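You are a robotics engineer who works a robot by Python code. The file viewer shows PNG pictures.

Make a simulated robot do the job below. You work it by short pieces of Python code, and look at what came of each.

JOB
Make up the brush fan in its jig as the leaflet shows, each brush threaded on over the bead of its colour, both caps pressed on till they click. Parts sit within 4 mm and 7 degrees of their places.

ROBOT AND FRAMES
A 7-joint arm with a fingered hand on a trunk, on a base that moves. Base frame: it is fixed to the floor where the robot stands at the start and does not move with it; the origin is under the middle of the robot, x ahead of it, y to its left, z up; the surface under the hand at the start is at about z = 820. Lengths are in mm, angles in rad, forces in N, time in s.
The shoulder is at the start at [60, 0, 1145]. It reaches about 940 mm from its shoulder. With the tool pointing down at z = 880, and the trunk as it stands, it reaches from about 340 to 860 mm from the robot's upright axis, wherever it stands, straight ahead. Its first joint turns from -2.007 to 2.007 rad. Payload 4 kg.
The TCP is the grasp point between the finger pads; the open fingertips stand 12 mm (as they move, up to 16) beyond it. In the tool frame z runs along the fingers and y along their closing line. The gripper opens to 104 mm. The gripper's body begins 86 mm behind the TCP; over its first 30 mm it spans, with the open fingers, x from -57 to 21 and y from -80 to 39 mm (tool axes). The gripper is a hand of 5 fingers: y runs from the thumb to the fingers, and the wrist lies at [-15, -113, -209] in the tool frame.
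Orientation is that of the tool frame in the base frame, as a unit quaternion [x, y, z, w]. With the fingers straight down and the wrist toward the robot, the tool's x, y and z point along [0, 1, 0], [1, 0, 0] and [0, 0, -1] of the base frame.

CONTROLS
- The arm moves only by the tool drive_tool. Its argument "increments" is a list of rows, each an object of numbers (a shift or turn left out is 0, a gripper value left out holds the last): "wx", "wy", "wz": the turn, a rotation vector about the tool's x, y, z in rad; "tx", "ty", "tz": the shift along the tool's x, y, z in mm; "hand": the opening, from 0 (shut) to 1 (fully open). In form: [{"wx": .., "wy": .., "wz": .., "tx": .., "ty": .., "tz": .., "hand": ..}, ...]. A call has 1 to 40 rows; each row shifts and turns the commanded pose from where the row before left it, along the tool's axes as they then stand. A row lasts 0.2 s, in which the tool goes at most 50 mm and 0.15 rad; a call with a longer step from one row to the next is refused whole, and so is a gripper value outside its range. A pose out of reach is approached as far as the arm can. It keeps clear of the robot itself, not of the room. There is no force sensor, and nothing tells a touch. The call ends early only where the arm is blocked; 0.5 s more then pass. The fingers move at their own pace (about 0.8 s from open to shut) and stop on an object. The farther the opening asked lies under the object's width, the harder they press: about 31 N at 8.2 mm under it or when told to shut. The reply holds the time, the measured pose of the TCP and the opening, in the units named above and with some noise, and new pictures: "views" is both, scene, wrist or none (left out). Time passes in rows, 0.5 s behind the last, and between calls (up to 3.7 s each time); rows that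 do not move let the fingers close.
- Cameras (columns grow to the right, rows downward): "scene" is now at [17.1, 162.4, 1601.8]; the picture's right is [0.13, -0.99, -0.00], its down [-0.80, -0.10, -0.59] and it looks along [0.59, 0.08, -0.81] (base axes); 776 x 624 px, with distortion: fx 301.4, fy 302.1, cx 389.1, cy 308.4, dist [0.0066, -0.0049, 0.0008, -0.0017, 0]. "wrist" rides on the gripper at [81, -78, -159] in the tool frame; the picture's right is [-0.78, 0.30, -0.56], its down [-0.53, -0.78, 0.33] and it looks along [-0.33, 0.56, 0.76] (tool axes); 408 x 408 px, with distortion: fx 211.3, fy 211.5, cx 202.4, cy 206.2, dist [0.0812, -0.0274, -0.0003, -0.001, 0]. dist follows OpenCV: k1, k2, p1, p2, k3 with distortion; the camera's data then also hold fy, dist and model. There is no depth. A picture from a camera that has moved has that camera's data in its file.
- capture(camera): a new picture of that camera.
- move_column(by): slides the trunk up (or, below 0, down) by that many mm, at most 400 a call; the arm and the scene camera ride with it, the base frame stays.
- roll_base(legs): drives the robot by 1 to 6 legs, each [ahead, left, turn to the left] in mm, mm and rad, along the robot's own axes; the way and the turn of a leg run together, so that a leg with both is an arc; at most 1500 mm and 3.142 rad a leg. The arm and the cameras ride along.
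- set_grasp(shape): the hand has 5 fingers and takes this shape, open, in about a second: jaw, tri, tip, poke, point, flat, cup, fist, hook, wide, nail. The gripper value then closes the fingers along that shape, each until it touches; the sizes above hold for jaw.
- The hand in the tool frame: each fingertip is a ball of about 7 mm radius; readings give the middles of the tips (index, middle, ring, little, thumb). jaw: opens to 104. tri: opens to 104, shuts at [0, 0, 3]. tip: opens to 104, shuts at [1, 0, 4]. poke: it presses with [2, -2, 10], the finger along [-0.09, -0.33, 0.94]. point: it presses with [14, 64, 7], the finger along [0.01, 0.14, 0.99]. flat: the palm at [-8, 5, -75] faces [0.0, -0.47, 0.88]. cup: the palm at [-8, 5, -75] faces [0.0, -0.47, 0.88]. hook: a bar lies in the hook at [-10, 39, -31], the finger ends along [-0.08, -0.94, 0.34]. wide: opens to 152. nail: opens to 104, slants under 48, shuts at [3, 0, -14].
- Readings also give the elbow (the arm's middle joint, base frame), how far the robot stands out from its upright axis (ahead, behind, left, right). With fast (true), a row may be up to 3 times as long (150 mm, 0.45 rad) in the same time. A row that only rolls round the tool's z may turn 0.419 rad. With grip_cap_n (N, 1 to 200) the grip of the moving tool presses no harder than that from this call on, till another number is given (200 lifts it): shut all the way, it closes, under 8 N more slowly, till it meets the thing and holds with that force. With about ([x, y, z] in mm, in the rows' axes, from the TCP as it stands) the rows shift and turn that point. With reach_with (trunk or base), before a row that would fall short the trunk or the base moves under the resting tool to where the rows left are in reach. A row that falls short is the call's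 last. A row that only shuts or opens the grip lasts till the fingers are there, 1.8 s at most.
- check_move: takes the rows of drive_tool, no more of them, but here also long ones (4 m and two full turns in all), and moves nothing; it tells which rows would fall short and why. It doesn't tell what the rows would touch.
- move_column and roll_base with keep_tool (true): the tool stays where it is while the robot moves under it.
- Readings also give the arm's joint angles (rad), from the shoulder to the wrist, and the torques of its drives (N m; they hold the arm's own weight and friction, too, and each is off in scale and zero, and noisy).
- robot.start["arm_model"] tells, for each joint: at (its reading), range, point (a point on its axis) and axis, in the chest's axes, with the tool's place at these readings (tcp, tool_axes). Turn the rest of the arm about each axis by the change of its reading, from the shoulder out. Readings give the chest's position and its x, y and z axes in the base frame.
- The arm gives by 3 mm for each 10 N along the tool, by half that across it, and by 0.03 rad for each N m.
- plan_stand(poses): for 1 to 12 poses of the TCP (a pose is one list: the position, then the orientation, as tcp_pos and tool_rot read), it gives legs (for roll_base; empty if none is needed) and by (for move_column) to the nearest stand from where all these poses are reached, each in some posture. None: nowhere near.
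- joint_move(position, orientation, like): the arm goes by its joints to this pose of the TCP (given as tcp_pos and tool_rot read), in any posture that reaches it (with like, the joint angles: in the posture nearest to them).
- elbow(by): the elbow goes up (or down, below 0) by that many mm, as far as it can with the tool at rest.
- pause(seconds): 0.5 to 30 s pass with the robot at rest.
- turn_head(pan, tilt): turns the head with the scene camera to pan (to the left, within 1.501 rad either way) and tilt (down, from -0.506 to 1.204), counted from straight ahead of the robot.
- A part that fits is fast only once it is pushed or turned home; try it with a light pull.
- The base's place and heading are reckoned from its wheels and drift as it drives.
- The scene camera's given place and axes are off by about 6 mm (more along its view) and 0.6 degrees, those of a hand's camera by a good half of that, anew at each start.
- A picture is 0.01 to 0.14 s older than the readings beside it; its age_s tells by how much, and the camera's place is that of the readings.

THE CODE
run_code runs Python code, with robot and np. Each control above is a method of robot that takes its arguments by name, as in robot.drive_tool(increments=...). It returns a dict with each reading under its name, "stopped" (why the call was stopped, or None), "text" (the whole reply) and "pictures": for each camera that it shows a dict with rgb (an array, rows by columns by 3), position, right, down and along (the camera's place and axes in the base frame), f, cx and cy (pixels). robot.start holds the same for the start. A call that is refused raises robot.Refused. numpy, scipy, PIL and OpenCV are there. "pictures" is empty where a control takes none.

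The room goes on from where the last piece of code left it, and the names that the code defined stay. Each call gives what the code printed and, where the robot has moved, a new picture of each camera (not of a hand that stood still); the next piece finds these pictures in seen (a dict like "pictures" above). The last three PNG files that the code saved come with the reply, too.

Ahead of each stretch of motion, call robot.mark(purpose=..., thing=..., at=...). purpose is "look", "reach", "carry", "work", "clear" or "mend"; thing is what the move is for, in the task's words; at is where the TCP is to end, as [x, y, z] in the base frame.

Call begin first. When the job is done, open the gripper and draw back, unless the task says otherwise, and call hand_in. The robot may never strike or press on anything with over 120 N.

Request:
begin()

```text
The code runs in /workdir/runs/start0.
clock: 0.0
tcp_pos: [334.7, -334.5, 1138.2]
tool_rot: [0.707, 0.707, -0.001, 0.0]
finger_gap: 103.7
shape: jaw
fingertips: [[5.7, 58.3, 2.5], [-11.1, 59.2, 4.3], [-28.4, 58.5, 0.3], [-42.8, 56.5, -19.4], [0.2, -59.6, 1.6]]
joint angles: [1.107, 0.187, -0.033, 1.799, 0.723, 0.988, -1.499]
joint torques: [-0.11, -15.89, 0.23, -6.35, 0.77, -0.05, 0.03]
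elbow: [87.9, -58.6, 1489.2]
trunk travel left (down, up): [-725.0, 265.0]
robot x, y, heading: [-0.8, 0.1, 0.001]
stands out: [412.0, 276.0, 276.0, 397.0]
chest position: [0.4, 0.5, 1144.5]
chest axes: [[1.0, 0.0, -0.0005], [0.0, 1.0, 0.0003], [0.0005, -0.0003, 1.0]]
head pan, tilt: [0.131, 0.937]
at 0 s; pictures: scene, wrist
```

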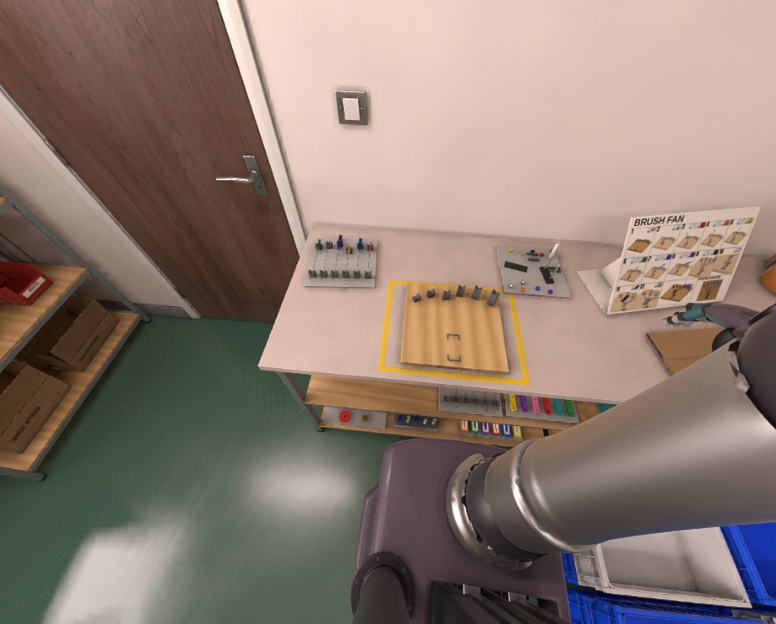

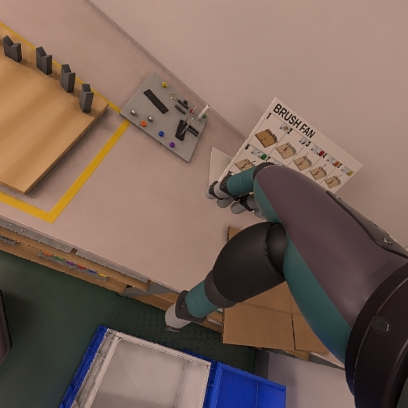

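```python
import cv2, os
from PIL import Image
print(os.getcwd())
S=robot.start
print([k for k in S.keys()])
for k,p in S['pictures'].items():
    print(k,{a:(b if a!='rgb' else b.shape) for a,b in p.items()})
print(S['arm_model'])
def crop(p,box,sc,name):
    im=Image.fromarray(p['rgb'] if isinstance(p,dict) else p).crop(box)
    im=im.resize((int(im.width*sc),int(im.height*sc)),Image.BICUBIC); im.save(name)
p=S['pictures']['scene']
crop(p,(590,195,776,325),7,'a.png')
crop(p,(290,220,590,390),5,'b.png')
crop(S['pictures']['wrist'],(100,50,380,230),5,'c.png')
```

```text
/workdir/runs/start0
['stopped', 'text', 'clock', 'tcp_pos', 'tool_rot', 'finger_gap', 'shape', 'fingertips', 'joint angles', 'joint torques', 'elbow', 'trunk travel left (down, up)', 'robot x, y, heading', 'stands out', 'chest position', 'chest axes', 'head pan, tilt', 'pictures', 'arm_model']
scene {'position': array([  17.1,  162.4, 1601.8]), 'right': array([ 1.303e-01, -9.915e-01, -4.000e-04]), 'down': array([-0.7993, -0.1048, -0.5917]), 'along': array([ 0.5866,  0.0774, -0.8062]), 'f': 301.4, 'cx': 389.1, 'cy': 308.4, 'fy': 302.1, 'dist': array([ 0.0066, -0.0049,  0.0008, -0.0017,  0.    ]), 'model': 'radial', 'age_s': 0.023, 'rgb': (624, 776, 3)}
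wrist {'position': array([ 257.2, -253. , 1296.5]), 'right': array([ 0.2962, -0.7758,  0.5572]), 'down': array([-0.7767, -0.5352, -0.3322]), 'along': array([ 0.556 , -0.3343, -0.761 ]), 'f': 211.3, 'cx': 202.4, 'cy': 206.2, 'fy': 211.5, 'dist': array([ 0.0812, -0.0274, -0.0003, -0.001 ,  0.    ]), 'model': 'radial', 'age_s': 0.051, 'rgb': (408, 408, 3)}
{'at': [1.10741, 0.18675, -0.03351, 1.80013, 0.72239, 0.98716, -1.49906], 'range': [[-1.95477, 1.95477], [-0.31416, 2.70526], [-2.56563, 2.56563], [0.03491, 2.6529], [-2.86234, 2.86234], [-2.00713, 2.00713], [-3.00197, 3.00197]], 'point': [[59.5, 0.3, -99.9], [59.4, 0.3, 0.1], [68.1, -17.1, 103.3], [88.3, -57.7, 344.1], [130.8, -150.9, 298.9], [221.1, -349.0, 202.8], [263.3, -349.1, 146.9]], 'axis': [[0.0005, -0.0003, -1.0], [0.8945, 0.447, 0.0003], [0.0825, -0.1658, 0.9827], [0.9088, 0.4173, -0.0059], [0.3796, -0.8324, -0.4037], [0.7964, 0.0719, 0.6005], [0.6021, -0.0003, -0.7984]], 'slides': [False, False, False, False, False, False, False], 'tcp': [334.7, -334.1, -6.4], 'tool_axes': [[0.0, 1.0, -0.0003], [1.0, 0.0, 0.0003], [0.0003, -0.0003, -1.0]]}
at 0 s; pictures: a.png, b.png, c.png
```

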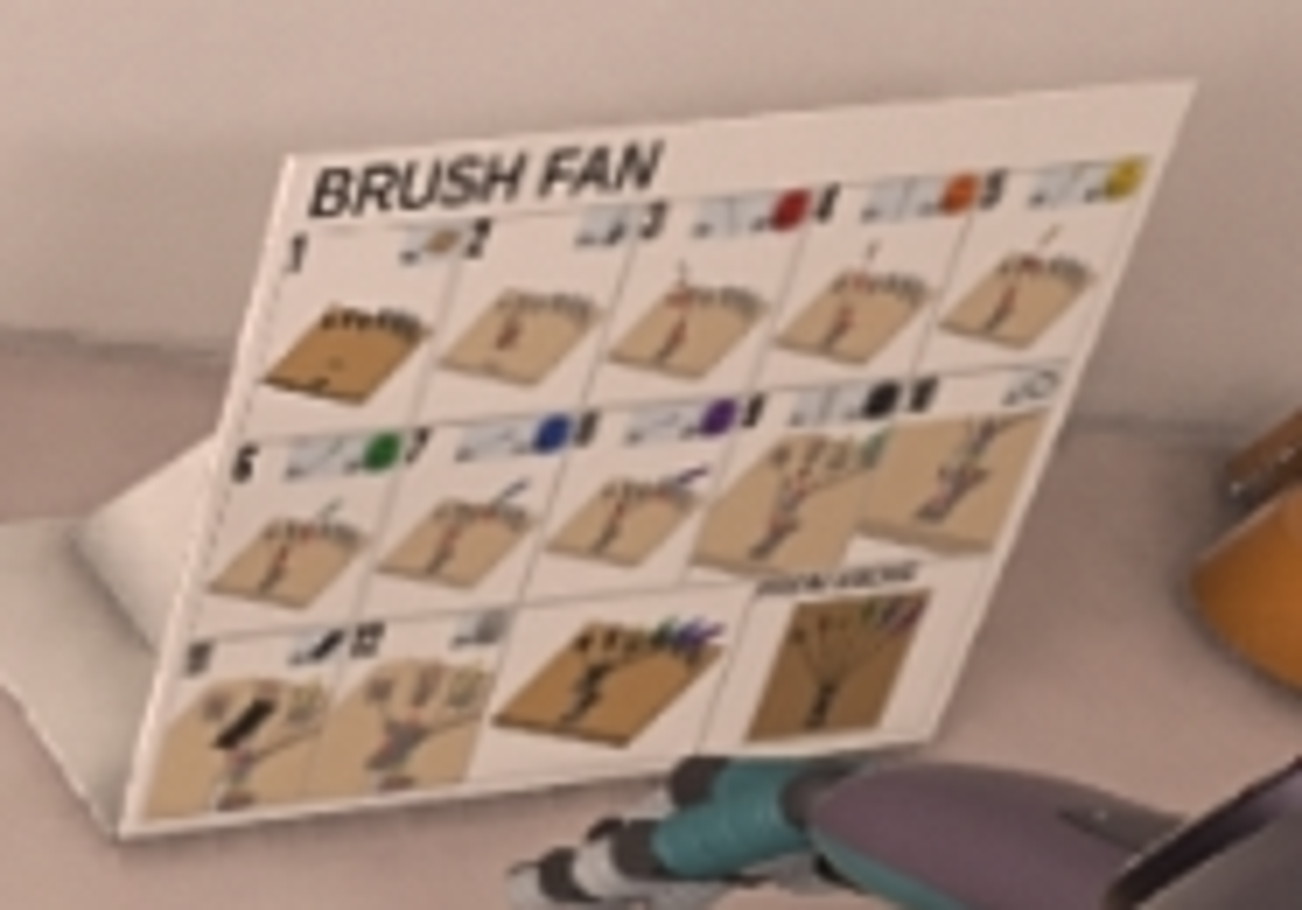

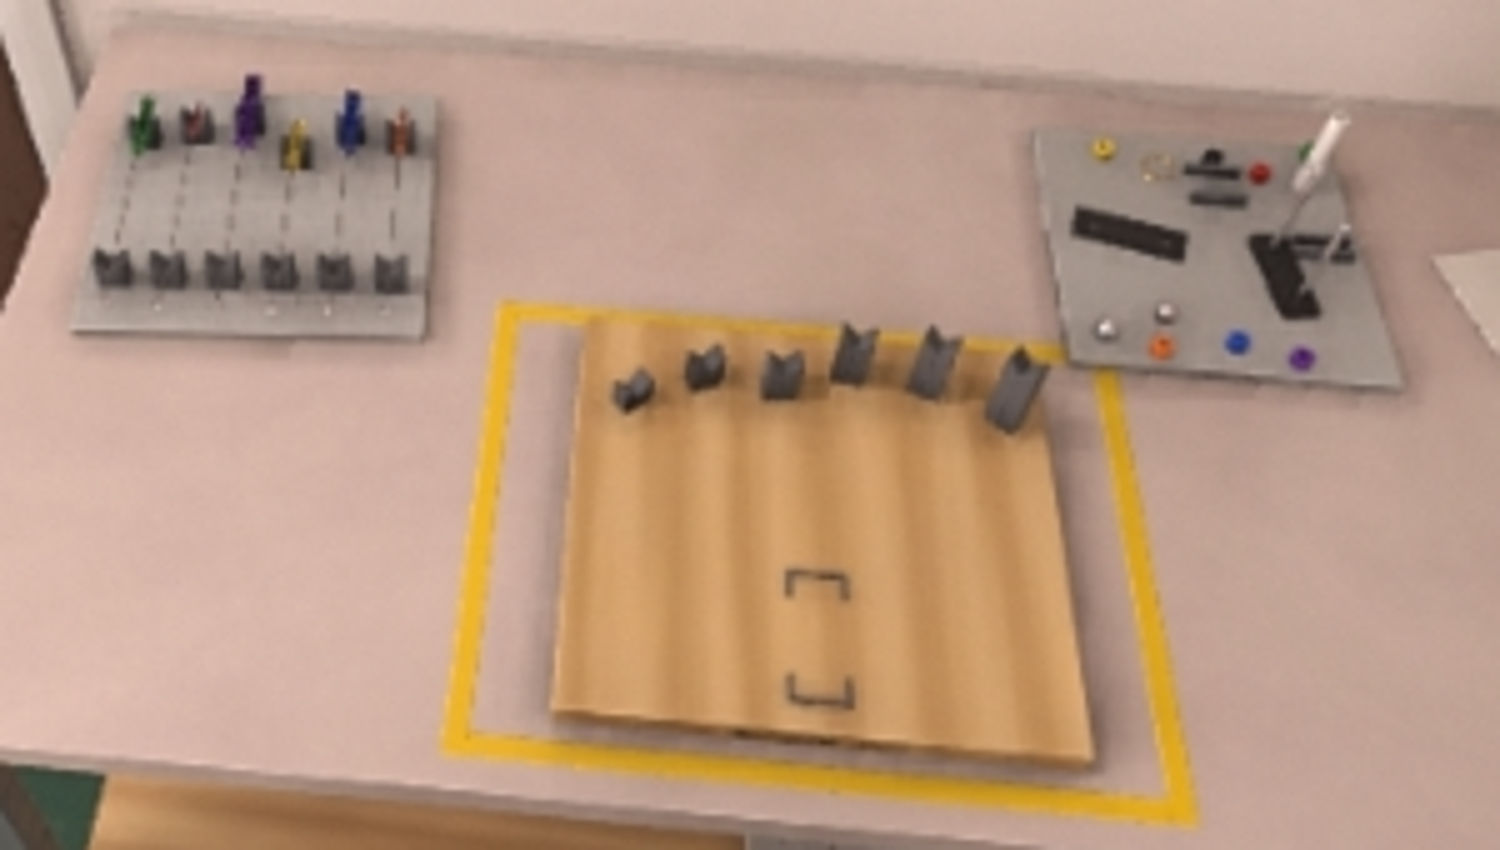

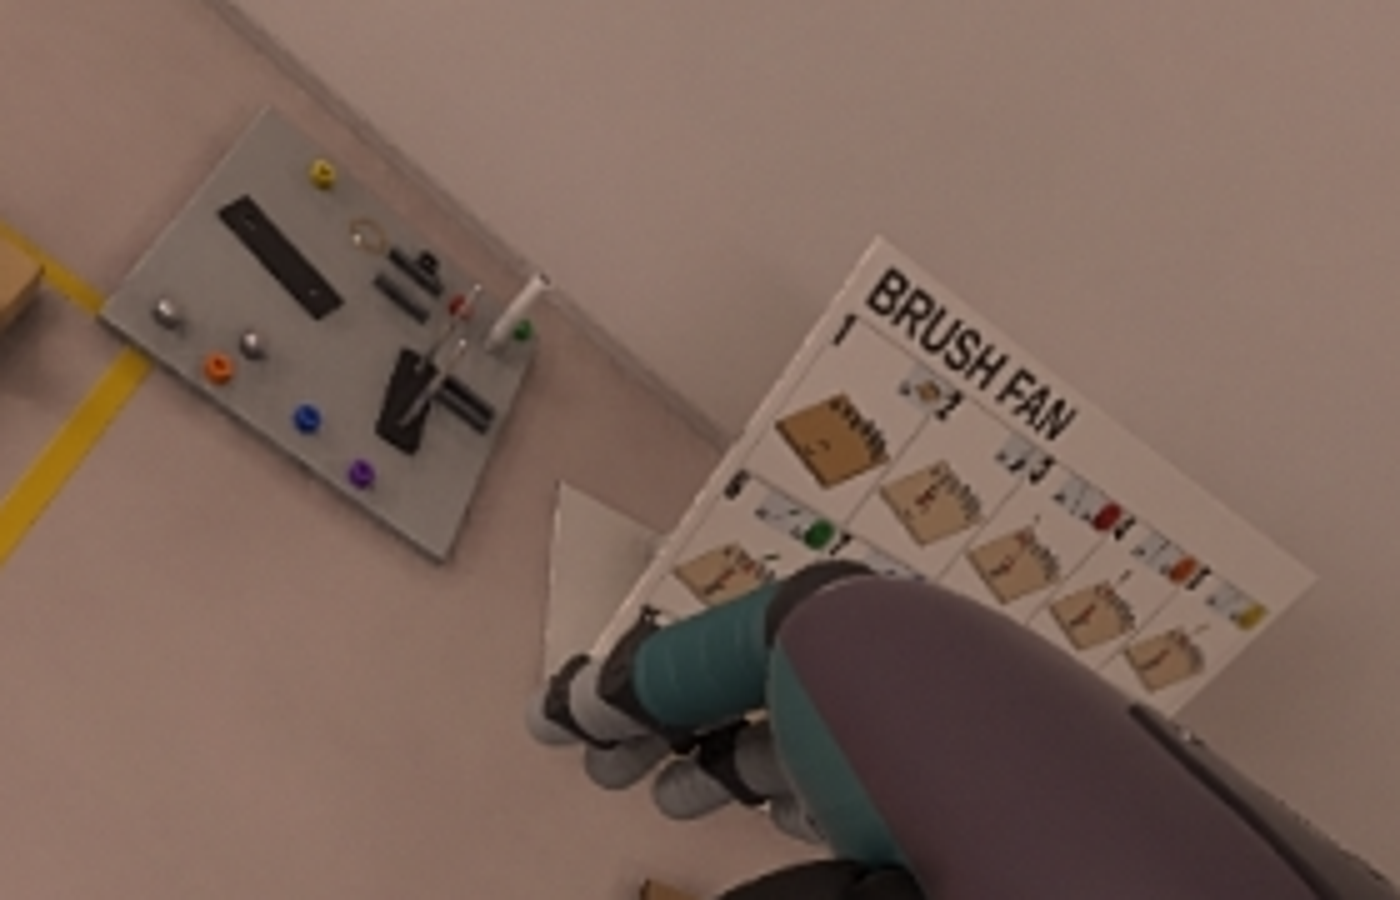

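```python
from scipy.spatial.transform import Rotation as Rot
def Kd(p): return np.array([[p['f'],0,p['cx']],[0,p['fy'],p['cy']],[0,0,1.]]), np.array(p['dist'],float)
def Rc(p):
    M=np.array([p['right'],p['down'],p['along']],float).T
    u,s,vt=np.linalg.svd(M); return u@vt
def ray(p,uv):
    K,d=Kd(p); n=cv2.undistortPointsIter(np.array(uv,float).reshape(-1,1,2),K,d,None,None,(3,50,1e-9)).reshape(-1,2)
    v=np.c_[n,np.ones(len(n))]@Rc(p).T
    return v/np.linalg.norm(v,axis=1,keepdims=True)
def onz(p,uv,z):
    v=ray(p,uv); o=np.array(p['position'],float)
    r=o+v*((z-o[2])/v[:,2])[:,None]
    return r if len(r)>1 else r[0]
def proj(p,X):
    X=np.array(X,float).reshape(-1,3); K,d=Kd(p)
    c=(X-p['position'])@Rc(p)
    r=cv2.projectPoints(c,np.zeros(3),np.zeros(3),K,d)[0].reshape(-1,2)
    return r if len(r)>1 else r[0]
def tri(obs):
    A=np.zeros((3,3));b=np.zeros(3)
    for p,uv in obs:
        v=ray(p,uv)[0];M=np.eye(3)-np.outer(v,v);A+=M;b+=M@p['position']
    X=np.linalg.solve(A,b)
    return X,[np.round(proj(p,X)-uv,2) for p,uv in obs]
np.set_printoptions(precision=2,suppress=True,linewidth=160)
def avg(cam,n=8):
    ps=[robot.capture(camera=cam)['pictures'][cam] for i in range(n)]
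    q=dict(ps[-1]); q['rgbf']=np.mean([x['rgb'].astype(float) for x in ps],0); q['rgb']=q['rgbf'].round().astype(np.uint8)
    for k in ['position','right','down','along']: q[k]=np.mean([x[k] for x in ps],0)
    q['all']=ps
    return q
s0=avg('scene'); w0=avg('wrist')
print([x['position'] for x in s0['all']]); print([x['position'] for x in w0['all']])
def c2(u,v,box,sc): return (box[0]+(u+.5)/sc-.5, box[1]+(v+.5)/sc-.5)
B=(290,220); C=(100,50)
for n,a,b in [('yellow',(1103,148),(322,173)),('purple',(1301,358),(361,473)),('blue',(1238,342),(306,418)),('orange',(1161,347),(218,368)),('tray corner',(1403,387),(442,562)),('trayc2',(1033,129),(267,107))]:
    print(n,tri([(s0,c2(*a,B,5)),(w0,c2(*b,C,5))]))
A=(590,195)
for n,a,b in [('TL',(286,155),(879,234)),('TR',(1197,80),(1319,575))]:
    print(n,tri([(s0,c2(*a,A,7)),(w0,c2(*b,C,5))]))
print(onz(s0,[c2(120,838,A,7),c2(932,742,A,7)],822))
print('jig',onz(s0,[c2(*x,B,5) for x in [(553,710),(1092,760),(585,320),(818,640)]],835))
print('brush tray',onz(s0,[c2(*x,B,5) for x in [(72,330),(423,337),(437,97),(130,92)]],825))
print('table',onz(s0,[(259,366),(314,222),(620,400)],820))
crop(s0,(590,195,776,325),7,'a.png')
crop(s0,(290,220,590,390),5,'b.png')
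crop(s0,(300,370,620,450),5,'c.png')
```

```text
[array([  17.1,  162.4, 1601.8]), array([  17.1,  162.4, 1601.8]), array([  17.1,  162.4, 1601.8]), array([  17.1,  162.4, 1601.8]), array([  17.1,  162.4, 1601.8]), array([  17.1,  162.4, 1601.8]), array([  17.1,  162.4, 1601.8]), array([  17.1,  162.4, 1601.8])]
[array([ 257.2, -253. , 1296.5]), array([ 257.2, -253. , 1296.5]), array([ 257.2, -253. , 1296.5]), array([ 257.2, -253. , 1296.5]), array([ 257.2, -253. , 1296.5]), array([ 257.2, -253. , 1296.5]), array([ 257.2, -253. , 1296.5]), array([ 257.2, -253. , 1296.5])]
yellow (array([ 920.65, -179.3 ,  820.09]), [array([ 0.17, -0.37]), array([-0.34,  0.32])])
purple (array([ 741.1 , -297.12,  807.08]), [array([ 0.13, -0.42]), array([-0.32,  0.36])])
blue (array([ 744.67, -253.63,  812.24]), [array([ 0.08, -0.27]), array([-0.21,  0.24])])
orange (array([ 732.48, -200.41,  812.68]), [array([ 0.05, -0.2 ]), array([-0.16,  0.19])])
tray corner (array([ 736.86, -370.22,  792.63]), [array([ 0.13, -0.41]), array([-0.3 ,  0.33])])
trayc2 (array([ 941.23, -130.56,  814.7 ]), [array([ 0.15, -0.34]), array([-0.31,  0.3 ])])
TL (array([ 805.72, -419.83, 1079.05]), [array([ 2.4 , -1.67]), array([-2.79,  0.8 ])])
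TR (array([ 865.64, -775.89, 1103.1 ]), [array([ 4.03, -0.41]), array([-2.66, -1.05])])
[[ 651.8  -449.39  822.  ]
 [ 759.91 -846.37  822.  ]]
jig [[ 396.76  181.27  835.  ]
 [ 405.42 -114.57  835.  ]
 [ 684.93  191.16  835.  ]
 [ 460.54   34.59  835.  ]]
brush tray [[639.61 534.5  825.  ]
 [664.36 298.43 825.  ]
 [903.79 326.05 825.  ]
 [878.44 561.24 825.  ]]
table [[ 339.54  574.28  820.  ]
 [ 977.65  596.7   820.  ]
 [ 369.83 -404.75  820.  ]]
at 0 s; pictures: a.png, b.png, c.png
```

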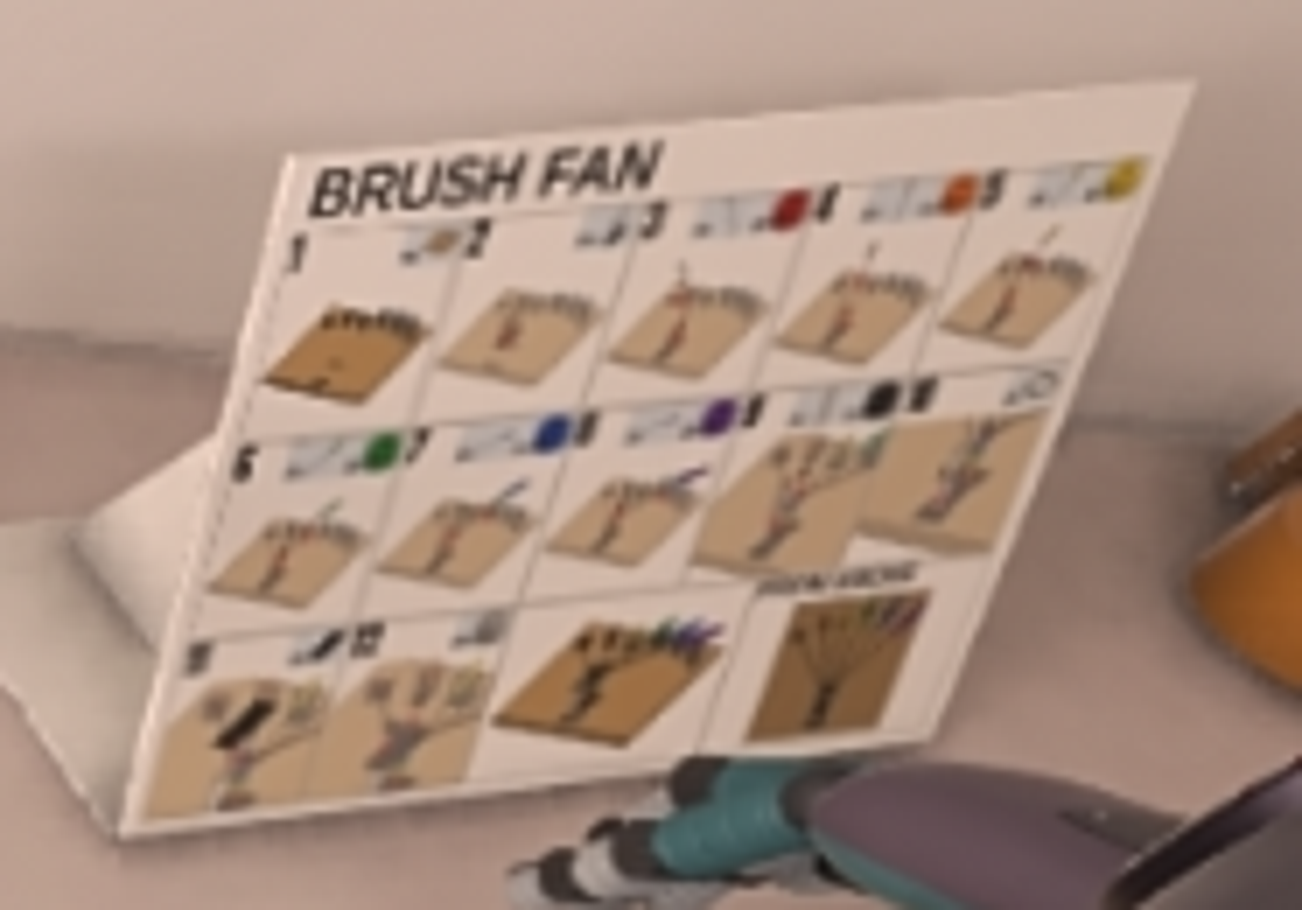

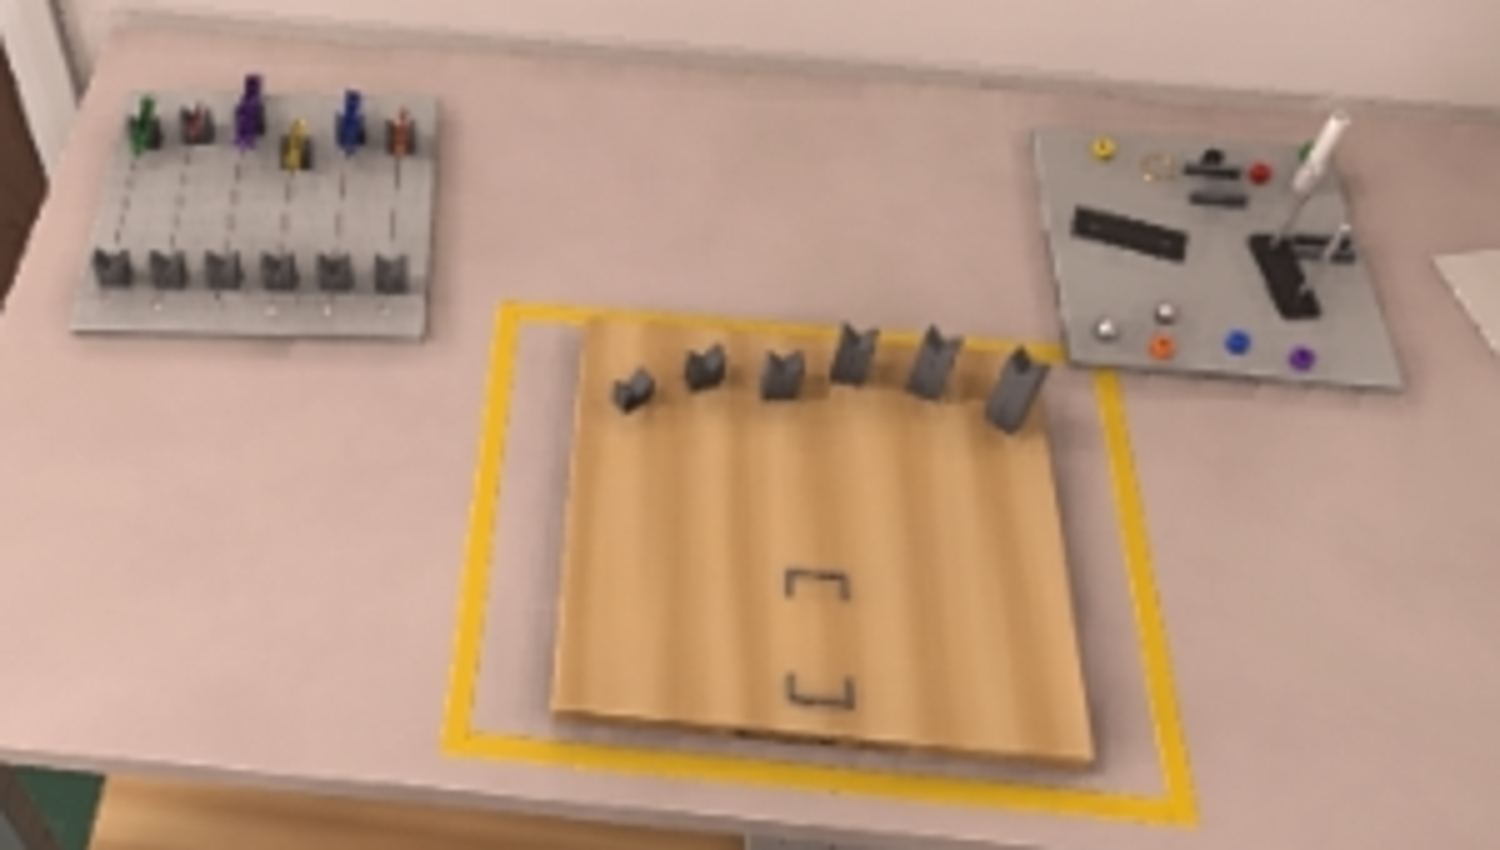

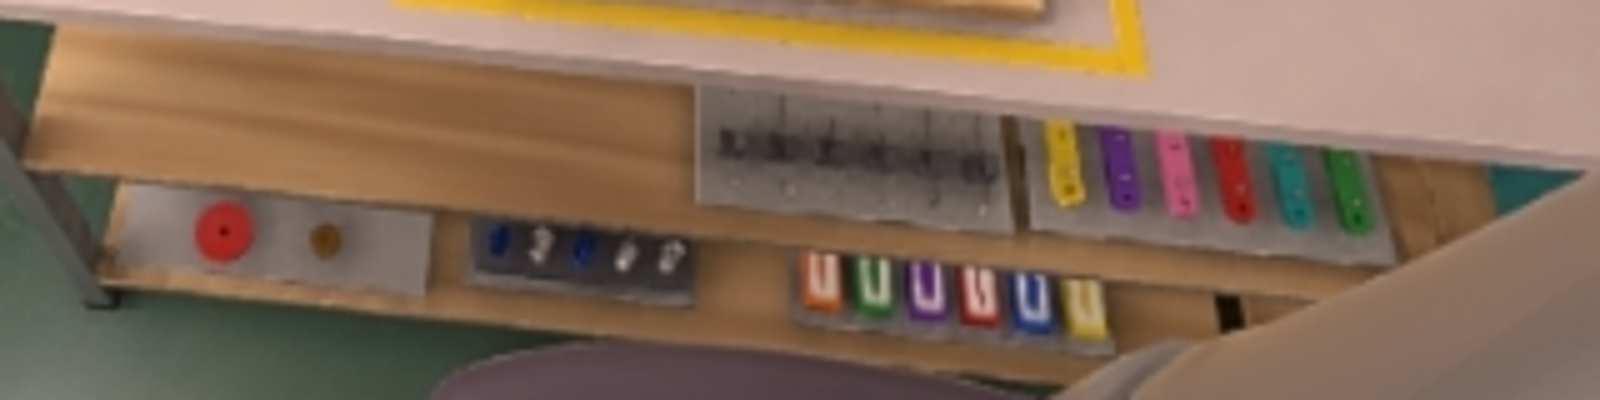

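```python
from scipy.optimize import least_squares
obsL=[(s0,0,c2(286,155,A,7)),(s0,1,c2(1197,80,A,7)),(s0,2,c2(932,742,A,7)),(s0,3,c2(120,838,A,7)),(w0,0,c2(879,234,C,5)),(w0,1,c2(1319,575,C,5))]
def leaf(x):
    bx,by,yaw,tilt,W,H=x
    u=np.array([np.sin(yaw),-np.cos(yaw),0]); f=np.array([np.cos(yaw),np.sin(yaw),0])
    v=f*np.sin(tilt)+np.array([0,0,1])*np.cos(tilt)
    b=np.array([bx,by,822.])
    return np.array([b+v*H,b+v*H+u*W,b+u*W,b]),u,v
r=least_squares(lambda x:np.concatenate([proj(p,leaf(x)[0][i])-uv for p,i,uv in obsL]),[650,-450,0.2,0.4,400,300])
print(r.x,r.fun); LF,Lu,Lv=leaf(r.x); print(LF,Lu,Lv,np.cross(Lu,Lv))
AM=S['arm_model']
def fk(q,chest=None):
    R=np.eye(3);t=np.zeros(3);pts=[]
    for i in range(7):
        a=np.array(AM['axis'][i]);a=a/np.linalg.norm(a);p=np.array(AM['point'][i])
        pts.append(R@p+t)
        Ri=Rot.from_rotvec(a*(q[i]-AM['at'][i])).as_matrix()
        t=t+R@(p-Ri@p);R=R@Ri
    c=np.array([0.4,0.5,1144.5]) if chest is None else np.array(chest)
    return R@np.array(AM['tcp'])+t+c, R@np.array(AM['tool_axes']).T, np.array(pts)+c
print(fk(S['joint angles']))
R0=Rot.from_quat(S['tool_rot']).as_matrix()
camR=R0.T@Rc(w0); camT=R0.T@(w0['position']-np.array(S['tcp_pos']))
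print(camR,camT)
crop(w0,(0,0,408,408),2.5,'a.png')
print(robot.capture(camera='wrist').keys())
```

```text
[ 652.65 -450.88    0.26    0.51  408.75  301.86] [ 2.77 -1.36  2.49 -1.69 -0.22  0.09  0.41 -0.17 -3.   -1.02 -4.62  0.09]
[[ 793.96 -412.65 1085.99]
 [ 900.72 -807.21 1085.99]
 [ 759.4  -845.45  822.  ]
 [ 652.65 -450.88  822.  ]] [ 0.26 -0.97  0.  ] [0.47 0.13 0.87] [-0.84 -0.23  0.48]
(array([ 335.66, -333.49, 1138.47]), array([[-0.,  1.,  0.],
       [ 1.,  0., -0.],
       [-0.,  0., -1.]]), array([[  59.9 ,    0.8 , 1044.6 ],
       [  59.8 ,    0.8 , 1144.6 ],
       [  68.52,  -16.62, 1247.8 ],
       [  88.76,  -57.27, 1488.58],
       [ 131.37, -150.46, 1443.47],
       [ 221.89, -348.55, 1347.56],
       [ 264.14, -348.59, 1291.7 ]]))
[[-0.78 -0.53 -0.33]
 [ 0.3  -0.78  0.56]
 [-0.56  0.33  0.76]] [  81.28  -77.72 -158.31]
dict_keys(['stopped', 'text', 'taken', 'pictures'])
at 0 s; pictures: a.png
```

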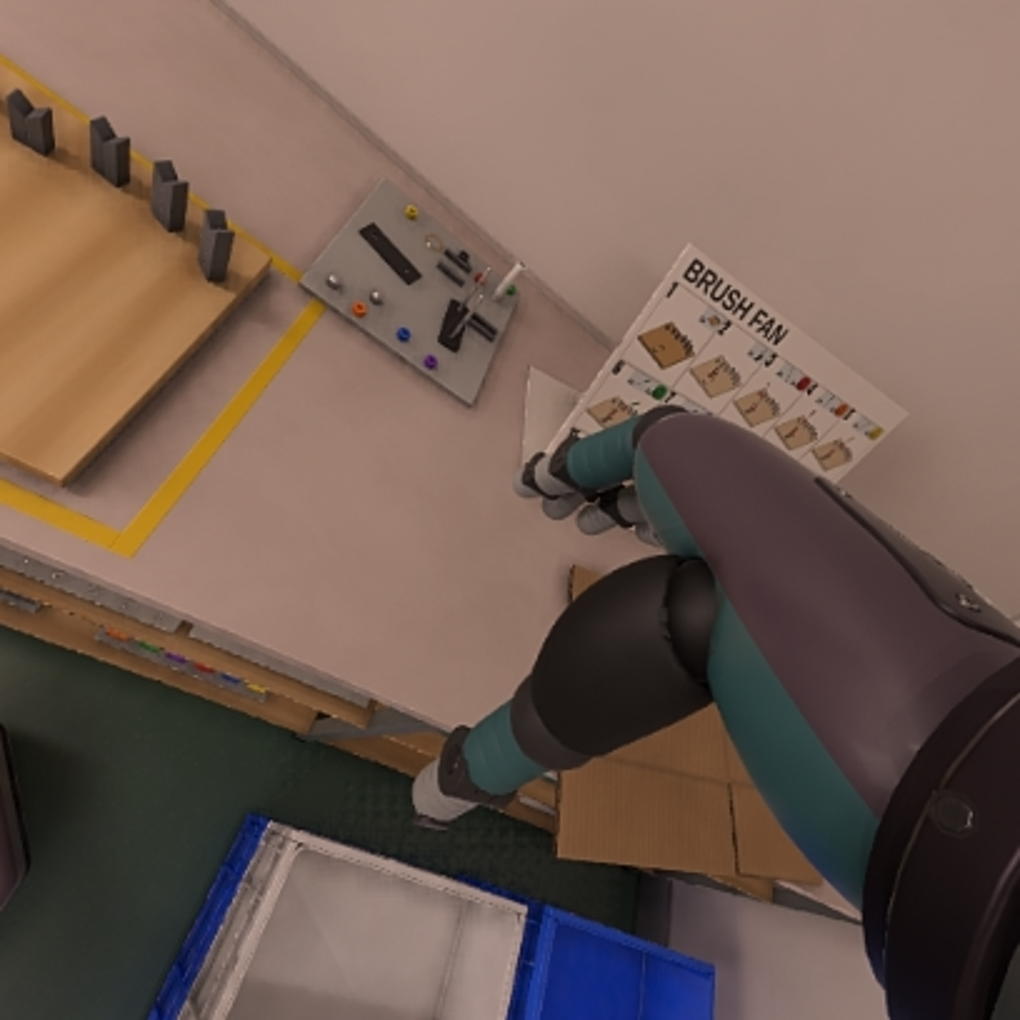

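```python
crop(s0,(500,400,776,624),5,'a.png')
crop(w0,(0,200,360,408),4,'b.png')
crop(s0,(620,230,776,400),6,'c.png')
print(tri([(s0,(648,333)),(w0,(571/2.5,566/2.5))]))
for z in [100,200,300,400]:
    print(z,onz(w0,[(252/2.5,815/2.5),(150/2.5,1015/2.5),(30/2.5,860/2.5),(3/2.5,730/2.5)],z), onz(s0,[(565,555),(725,528),(600,600)],z))
print(onz(w0,[(0,550/2.5),(430/2.5,735/2.5)],820))
```

```text
(array([ 637.7 , -605.68,  765.22]), [array([0.  , 0.08]), array([ 0.03, -0.06])])
100 [[ 250.63 -519.21  100.  ]
 [ -18.71 -523.49  100.  ]
 [ 111.93 -256.36  100.  ]
 [ 248.31 -115.86  100.  ]] [[   30.63  -522.66   100.  ]
 [  198.25 -1188.83   100.  ]
 [  -84.82  -623.47   100.  ]]
200 [[ 251.18 -496.96  200.  ]
 [   4.35 -500.88  200.  ]
 [ 124.07 -256.08  200.  ]
 [ 249.06 -127.33  200.  ]] [[   29.73  -477.04   200.  ]
 [  186.18 -1098.86   200.  ]
 [  -78.03  -571.14   200.  ]]
300 [[ 251.73 -474.71  300.  ]
 [  27.41 -478.28  300.  ]
 [ 136.22 -255.8   300.  ]
 [ 249.8  -138.79  300.  ]] [[   28.83  -431.42   300.  ]
 [  174.12 -1008.88   300.  ]
 [  -71.24  -518.81   300.  ]]
400 [[ 252.28 -452.46  400.  ]
 [  50.47 -455.67  400.  ]
 [ 148.36 -255.52  400.  ]
 [ 250.54 -150.25  400.  ]] [[  27.92 -385.81  400.  ]
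 [ 162.06 -918.91  400.  ]
 [ -64.46 -466.49  400.  ]]
[[ 345.03 -127.69  820.  ]
 [ 352.94 -469.54  820.  ]]
at 0 s; pictures: a.png, b.png, c.png
```

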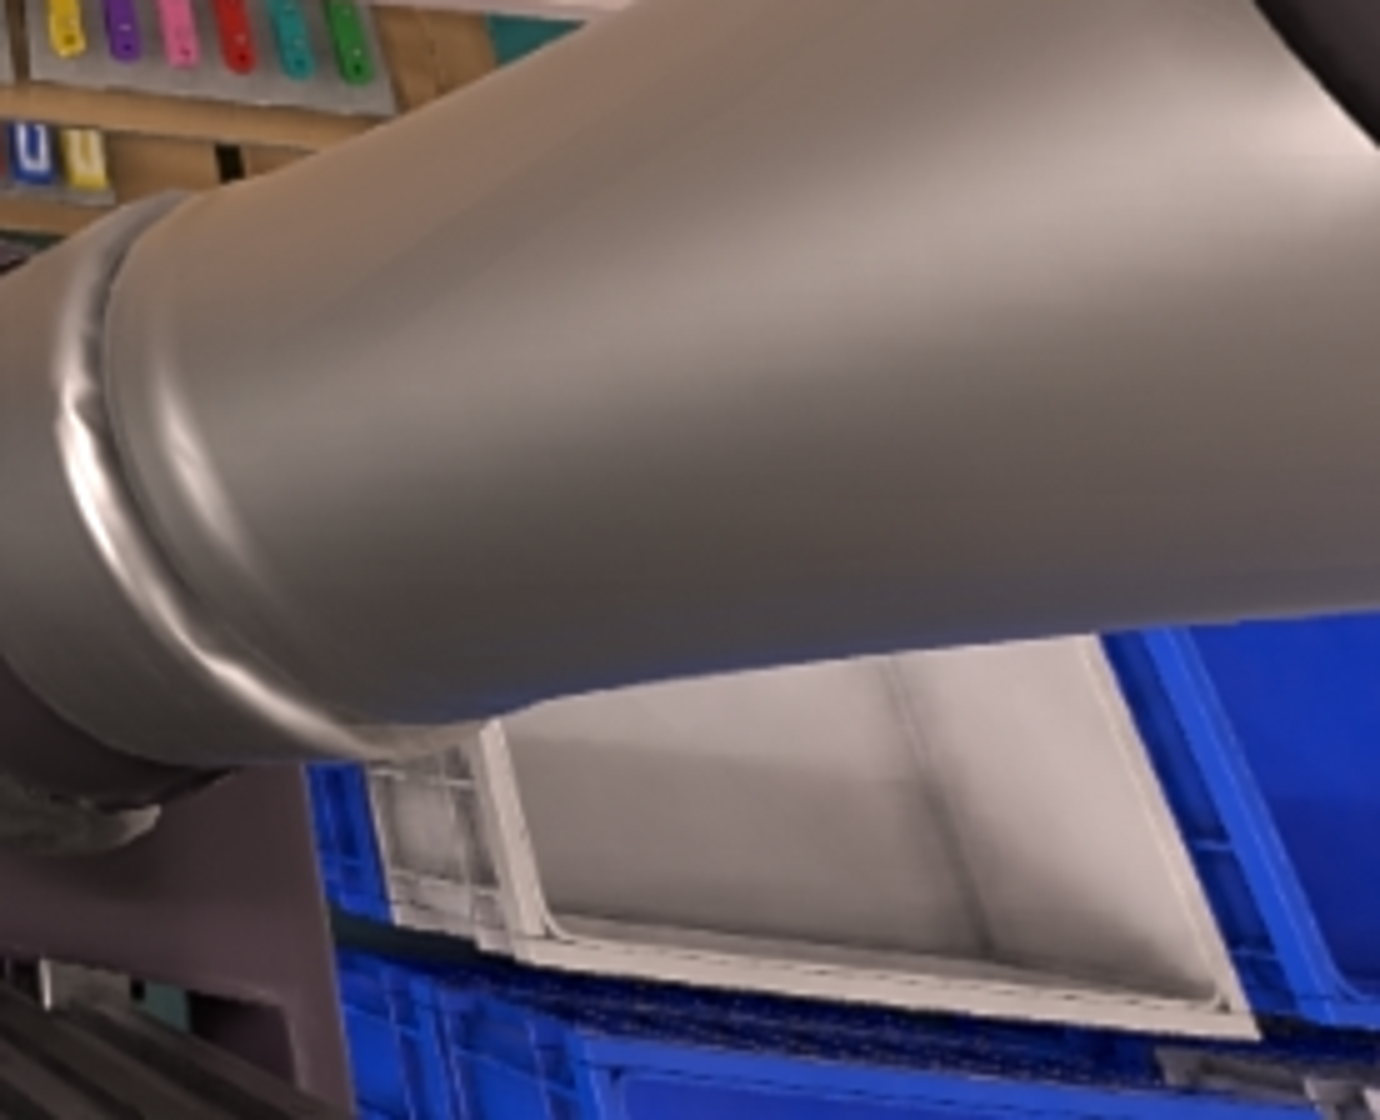

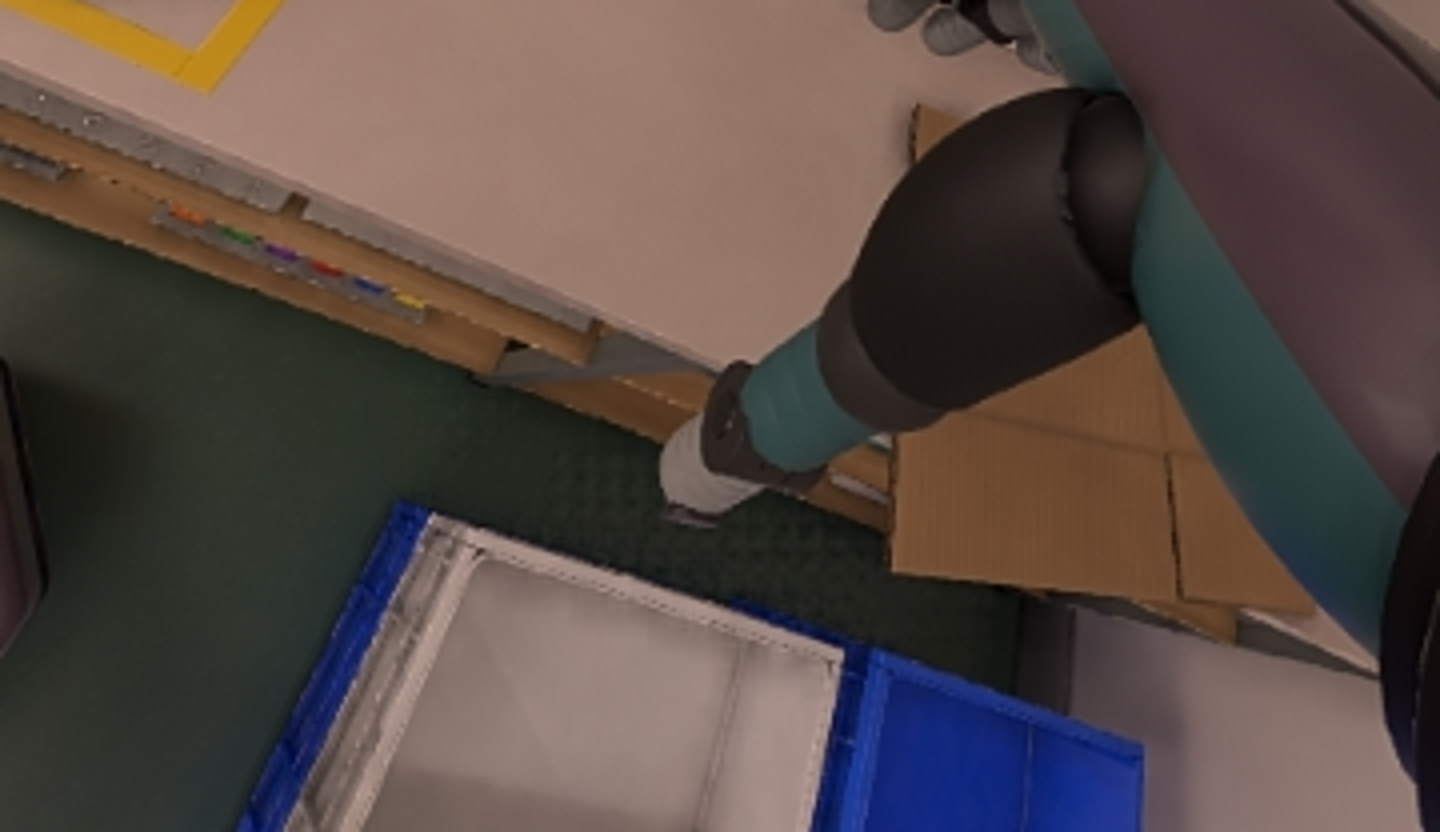

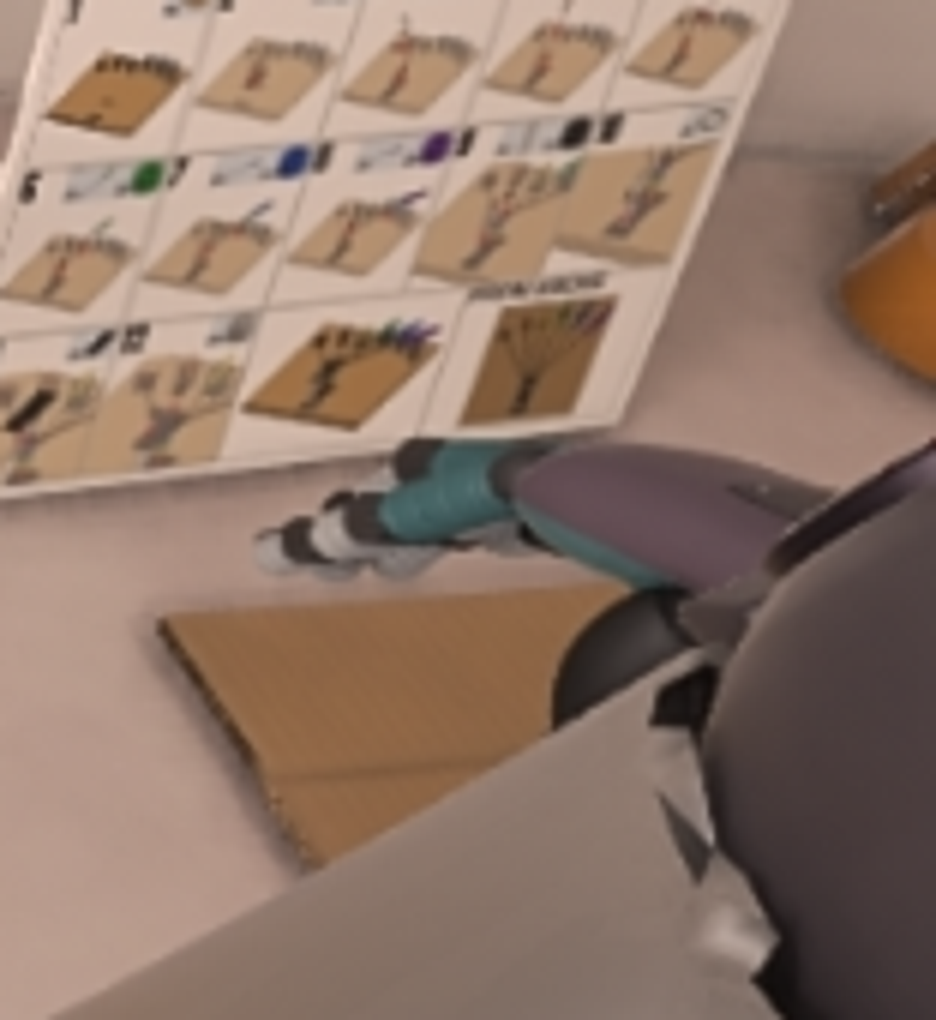

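```python
r=least_squares(lambda x:np.concatenate([(proj(p,leaf(x)[0][i])-uv)*(1 if p is s0 else 0.2) for p,i,uv in obsL]),[650,-450,0.2,0.4,400,300])
print(r.x,r.fun); LF,Lu,Lv=leaf(r.x); Ln=np.cross(Lu,Lv); LW,LH=r.x[4:6]; print(LF,Ln)
mask=np.zeros((408,408),np.uint8)
cv2.fillPoly(mask,[np.array([(205,185),(215,178),(255,163),(275,163),(330,192),(408,262),(408,408),(350,408),(345,360),(300,325),(283,275),(230,305),(205,325),(170,332),(165,315),(178,292),(210,270),(220,240),(260,222),(240,215),(208,200)])],1)
from scipy import ndimage as ndi
free=np.pad(1-mask,400); sdf=ndi.distance_transform_edt(free)-ndi.distance_transform_edt(1-free)
def camat(pos,R):
    q=dict(f=211.3,fy=211.5,cx=202.4,cy=206.2,dist=w0['dist']); M=R@camR
    q['position']=np.array(pos)+R@camT; q['right'],q['down'],q['along']=M.T; return q
box=np.array([[x,y,z] for x in(-58,24) for y in(-68,74) for z in (-129,11)]+[[81,-78,-159],[-15,-113,-209]],float)
def Lp(a,b): return LF[3]+Lu*LW*a+Lv*LH*b
def lookcost(x,pts,sh,det=False):
    pos=x[:3]*100;R=Rot.from_rotvec(x[3:]).as_matrix()@R0
    M=R@camR;o=pos+R@camT
    def pj(P):
        c=(P-o)@M; z=np.maximum(c[:,2],20); n=c[:,:2]/z[:,None]; r2=np.minimum((n**2).sum(1),2)
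        return n*(1+.0812*r2-.0274*r2**2)[:,None]*211.4+[202.4,206.2]
    uv=pj(pts);J=np.stack([pj(pts+Lu)-uv,pj(pts+Lv)-uv],2);sv=np.linalg.svd(J,compute_uv=False)
    res=1/np.maximum(sv[:,1],1e-3)
    d=ndi.map_coordinates(sdf,[uv[:,1]+400,uv[:,0]+400],order=1,mode='nearest')
    H=box@R.T+pos;cl=((H-LF[3])@Ln).min();hz=H[:,2].min()
    wr=np.linalg.norm(H[-1]-sh)
    c=res.mean()+.3*res.max()+(np.maximum(8-d,0)**2).sum()*.002+max(45-cl,0)**2*.01+max(885-hz,0)**2*.01+max(wr-680,0)**2*.01+0.08*np.linalg.norm(x[3:])**2
    if det: return pos,R,res.mean(),res.max(),d.min(),cl,hz,wr,uv
    return c
from scipy.optimize import minimize
sh=np.array([105,-110,1145.]);rng=np.random.default_rng(0)
sets={'all':[(a,b) for a in np.linspace(.02,.98,6) for b in np.linspace(.02,.88,4)],
'low':[(a,b) for a in np.linspace(.02,.98,6) for b in (.02,.3)]+[(a,.58) for a in (.6,.8,.98)]}
best={}
for n,ab in sets.items():
    pts=np.array([Lp(*x) for x in ab]);rs=[]
    for k in range(14):
        x0=np.r_[np.array([6,-6,9.5])+rng.normal(size=3)*.5,rng.normal(size=3)*.6]
        rs.append(minimize(lookcost,x0,args=(pts,sh),method='Powell',options=dict(maxfev=2500)))
    rs.sort(key=lambda r:r.fun);best[n]=rs
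    for r_ in rs[:3]: print(n,r_.fun,r_.x,np.round(lookcost(r_.x,pts,sh,True)[2:8],2))
```

```text
[ 652.27 -449.24    0.26    0.52  411.13  297.67] [ 0.26  0.01  0.08 -0.3   0.05  0.15 -0.09 -0.12 -1.13 -0.02 -1.37  0.12]
[[ 795.96 -410.52 1079.8 ]
 [ 902.94 -807.48 1079.8 ]
 [ 759.25 -846.21  822.  ]
 [ 652.27 -449.24  822.  ]] [-0.84 -0.23  0.5 ]
all 2.37388368443404 [ 7.2  -6.08 11.11 -0.95 -0.1   1.18] [   1.59    1.95    6.01   46.94 1058.64  680.01]
all 2.382799214589313 [ 7.04 -5.56 11.44 -0.66 -0.23  1.09] [   1.63    1.83    2.97   70.58 1110.31  680.54]
all 2.677588431900373 [ 6.3  -6.91 10.99 -0.78 -0.48  0.83] [   1.78    2.58    6.8   153.58 1067.8   680.19]
low 1.9337398203499299 [ 7.01 -6.16 10.23 -0.77 -0.5   1.03] [  1.28   1.67   7.    44.82 996.57 680.13]
low 2.014455159387918 [ 6.82 -6.35 10.   -0.98 -0.36  1.33] [  1.34   1.47   7.26  44.82 953.07 680.18]
low 2.151746526501289 [ 7.26 -6.72 10.67 -1.88 -0.23  1.66] [  1.23   1.36   7.63  44.75 988.58 674.9 ]
at 0 s; pictures: none, as the robot has not moved
```

```python
from scipy.spatial.transform import Slerp
import time
class G: pass
G.last=S; G.hand=1.0; G.log=[]
def pose(r=None):
    r=r or G.last
    return np.array(r['tcp_pos'],float),Rot.from_quat(r['tool_rot']).as_matrix()
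G.cp,G.cR=pose()
def show(r):
    print('t',r['clock'],'stop',r['stopped'],'tcp',r['tcp_pos'],'gap',r['finger_gap'],'q',r['joint angles'],'tq',r['joint torques'])
    p,R=pose(r); print('   meas-cmd',p-G.cp,'rot',Rot.from_matrix(R@G.cR.T).as_rotvec()*1000,'mrad; chest',r['chest position'])
def mkrows(wps,start=None,hand0=None):
    # wps: list of (pos,R,hand or None,step mm[,ang step]); straight pieces
    p,R=start or (G.cp,G.cR); h=G.hand if hand0 is None else hand0; out=[]
    for w in wps:
        p1=np.array(w[0],float) if w[0] is not None else p; R1=w[1] if w[1] is not None else R; h1=h if w[2] is None else w[2]
        st=w[3]; sa=w[4] if len(w)>4 else 0.13
        rv=Rot.from_matrix(R.T@R1).as_rotvec()
        n=max(1,int(np.ceil(max(np.linalg.norm(p1-p)/st,np.linalg.norm(rv)/sa)-1e-6)))
        for k in range(1,n+1):
            out.append((p+(p1-p)*k/n,R@Rot.from_rotvec(rv*k/n).as_matrix(),h1))
        p,R,h=p1,R1,h1
    return out
def torows(ps,start=None):
    p,R=start or (G.cp,G.cR); rows=[]
    for p1,R1,h in ps:
        t=R.T@(p1-p); w=Rot.from_matrix(R.T@R1).as_rotvec()
        rows.append(dict(tx=float(t[0]),ty=float(t[1]),tz=float(t[2]),wx=float(w[0]),wy=float(w[1]),wz=float(w[2]),hand=float(h))); p,R=p1,R1
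    return rows
def run(ps,quiet=False,**kw):
    for i in range(0,len(ps),40):
        ch=ps[i:i+40]
        r=robot.drive_tool(increments=torows(ch),**kw); G.last=r
        G.cp,G.cR,G.hand=ch[-1]; G.log.append((G.cp,G.cR,r))
        if r['stopped']:
            print('STOPPED',r['text']); G.cp,G.cR=pose(r); break
    if not quiet: show(r)
    return r
def go(*wps,**kw): return run(mkrows(wps),**kw)
def chk(*wps):
    p,R=G.cp,G.cR; ps=[(np.array(w[0],float),w[1],G.hand) for w in wps]
    print(robot.check_move(increments=torows(ps))['text'])
robot.mark(purpose='look',thing='leaflet',at=[704,-556,1144])
r=robot.roll_base(legs=[[45,-110,0]]); G.last=r; print(r['text'])
G.cp,G.cR=pose(r)
s1=avg('scene'); w1=avg('wrist')
pts=np.array([Lp(*x) for x in sets['all']])
PL1,RL1=lookcost(best['all'][1].x,pts,sh,True)[:2]
PL2,RL2=lookcost(best['low'][0].x,pts,sh,True)[:2]
chk((PL1,RL1),(PL2,RL2))
```

```text
clock: 1.6
tcp_pos: [380.3, -444.6, 1137.5]
tool_rot: [0.707, 0.707, -0.001, -0.001]
finger_gap: 103.7
shape: jaw
fingertips: [[5.7, 58.3, 2.5], [-11.1, 59.2, 4.3], [-28.4, 58.5, 0.3], [-42.8, 56.5, -19.4], [0.2, -59.6, 1.6]]
joint angles: [1.107, 0.188, -0.033, 1.799, 0.723, 0.988, -1.497]
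joint torques: [-0.05, -16.22, 0.24, -6.22, 0.76, 0.0, 0.03]
elbow: [134.0, -166.7, 1490.6]
trunk travel left (down, up): [-725.0, 265.0]
robot x, y, heading: [42.6, -113.5, 0.002]
stands out: [412.0, 276.0, 276.0, 398.0]
chest position: [45.0, -109.5, 1144.6]
chest axes: [[1.0, 0.0008, -0.0006], [-0.0008, 1.0, 0.0005], [0.0006, -0.0005, 1.0]]
head pan, tilt: [0.131, 0.937]
every row is in reach
fingertips at the last pose, as now bent (base frame): [[726.0, -562.0, 1019.0], [737.0, -566.0, 1031.0], [744.0, -570.0, 1047.0], [738.0, -570.0, 1070.0], [677.0, -668.0, 1022.0]]
at 2 s; pictures: scene, wrist
```

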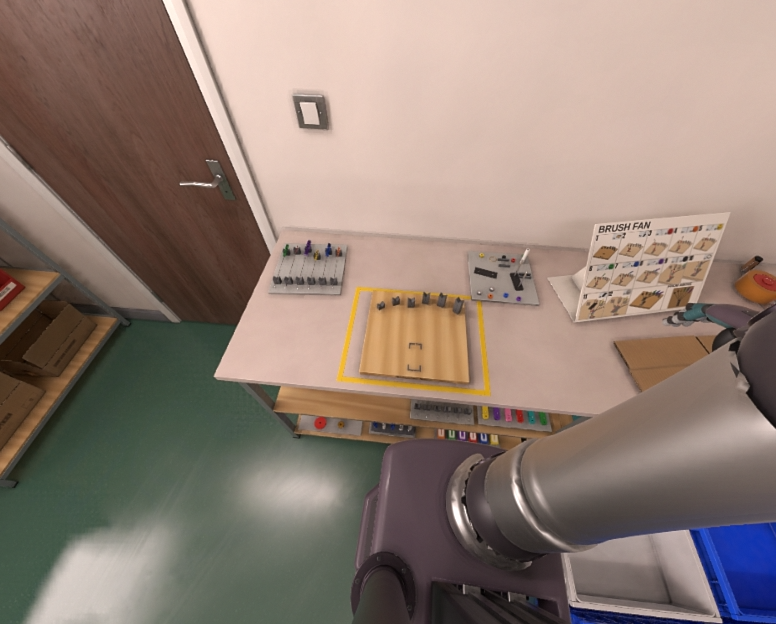

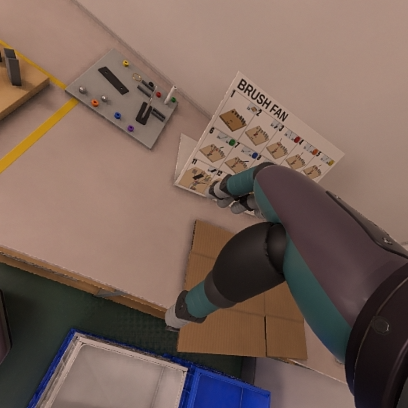

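```python
def ease(p0,R0_,p1,R1,h,vmax=40,amax=0.14):
    rv=Rot.from_matrix(R0_.T@R1).as_rotvec()
    n=max(2,int(np.ceil(1.25*max(np.linalg.norm(p1-p0)/vmax,np.linalg.norm(rv)/amax))))
    u=(np.arange(n)+.5)/n; v=np.minimum(1,np.minimum(u,1-u)/0.2); s=np.cumsum(v)/v.sum()
    return [(p0+(p1-p0)*k,R0_@Rot.from_rotvec(rv*k).as_matrix(),h) for k in s]
robot.mark(purpose='look',thing='leaflet',at=PL1.round().tolist())
r=run(ease(G.cp,G.cR,PL1,RL1,1.0))
w2=avg('wrist')
def rect(p,P0,u,v,W,H,sc,name=None):
    a,b=np.meshgrid((np.arange(int(W*sc))+.5)/sc,(np.arange(int(H*sc))+.5)/sc)
    X=P0+a[...,None]*u+b[...,None]*v
    uv=proj(p,X.reshape(-1,3)).reshape(a.shape+(2,)).astype(np.float32)
    im=cv2.remap(p.get('rgbf',p['rgb']).astype(np.float32),uv[...,0],uv[...,1],cv2.INTER_LANCZOS4)
    if name: Image.fromarray(np.clip(im,0,255).astype(np.uint8)).save(name)
    return im
im=rect(w2,LF[0]-Lu*20+Lv*20,Lu,-Lv,LW+40,LH+40,3.4)
Image.fromarray(np.clip(im*1.4,0,255).astype(np.uint8)).save('a.png')
```

```text
t 5.4 stop None tcp [705.1, -553.9, 1145.7] gap 103.7 q [0.853, 1.049, 0.206, 0.483, 0.529, 1.264, -2.204] tq [0.39, -35.47, 1.48, -6.58, 0.99, -0.4, 0.03]
   meas-cmd [0.94 1.89 1.92] rot [-0.49 -1.44  1.89] mrad; chest [47.5, -109.9, 1143.9]
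at 5 s; pictures: scene, wrist, a.png
```

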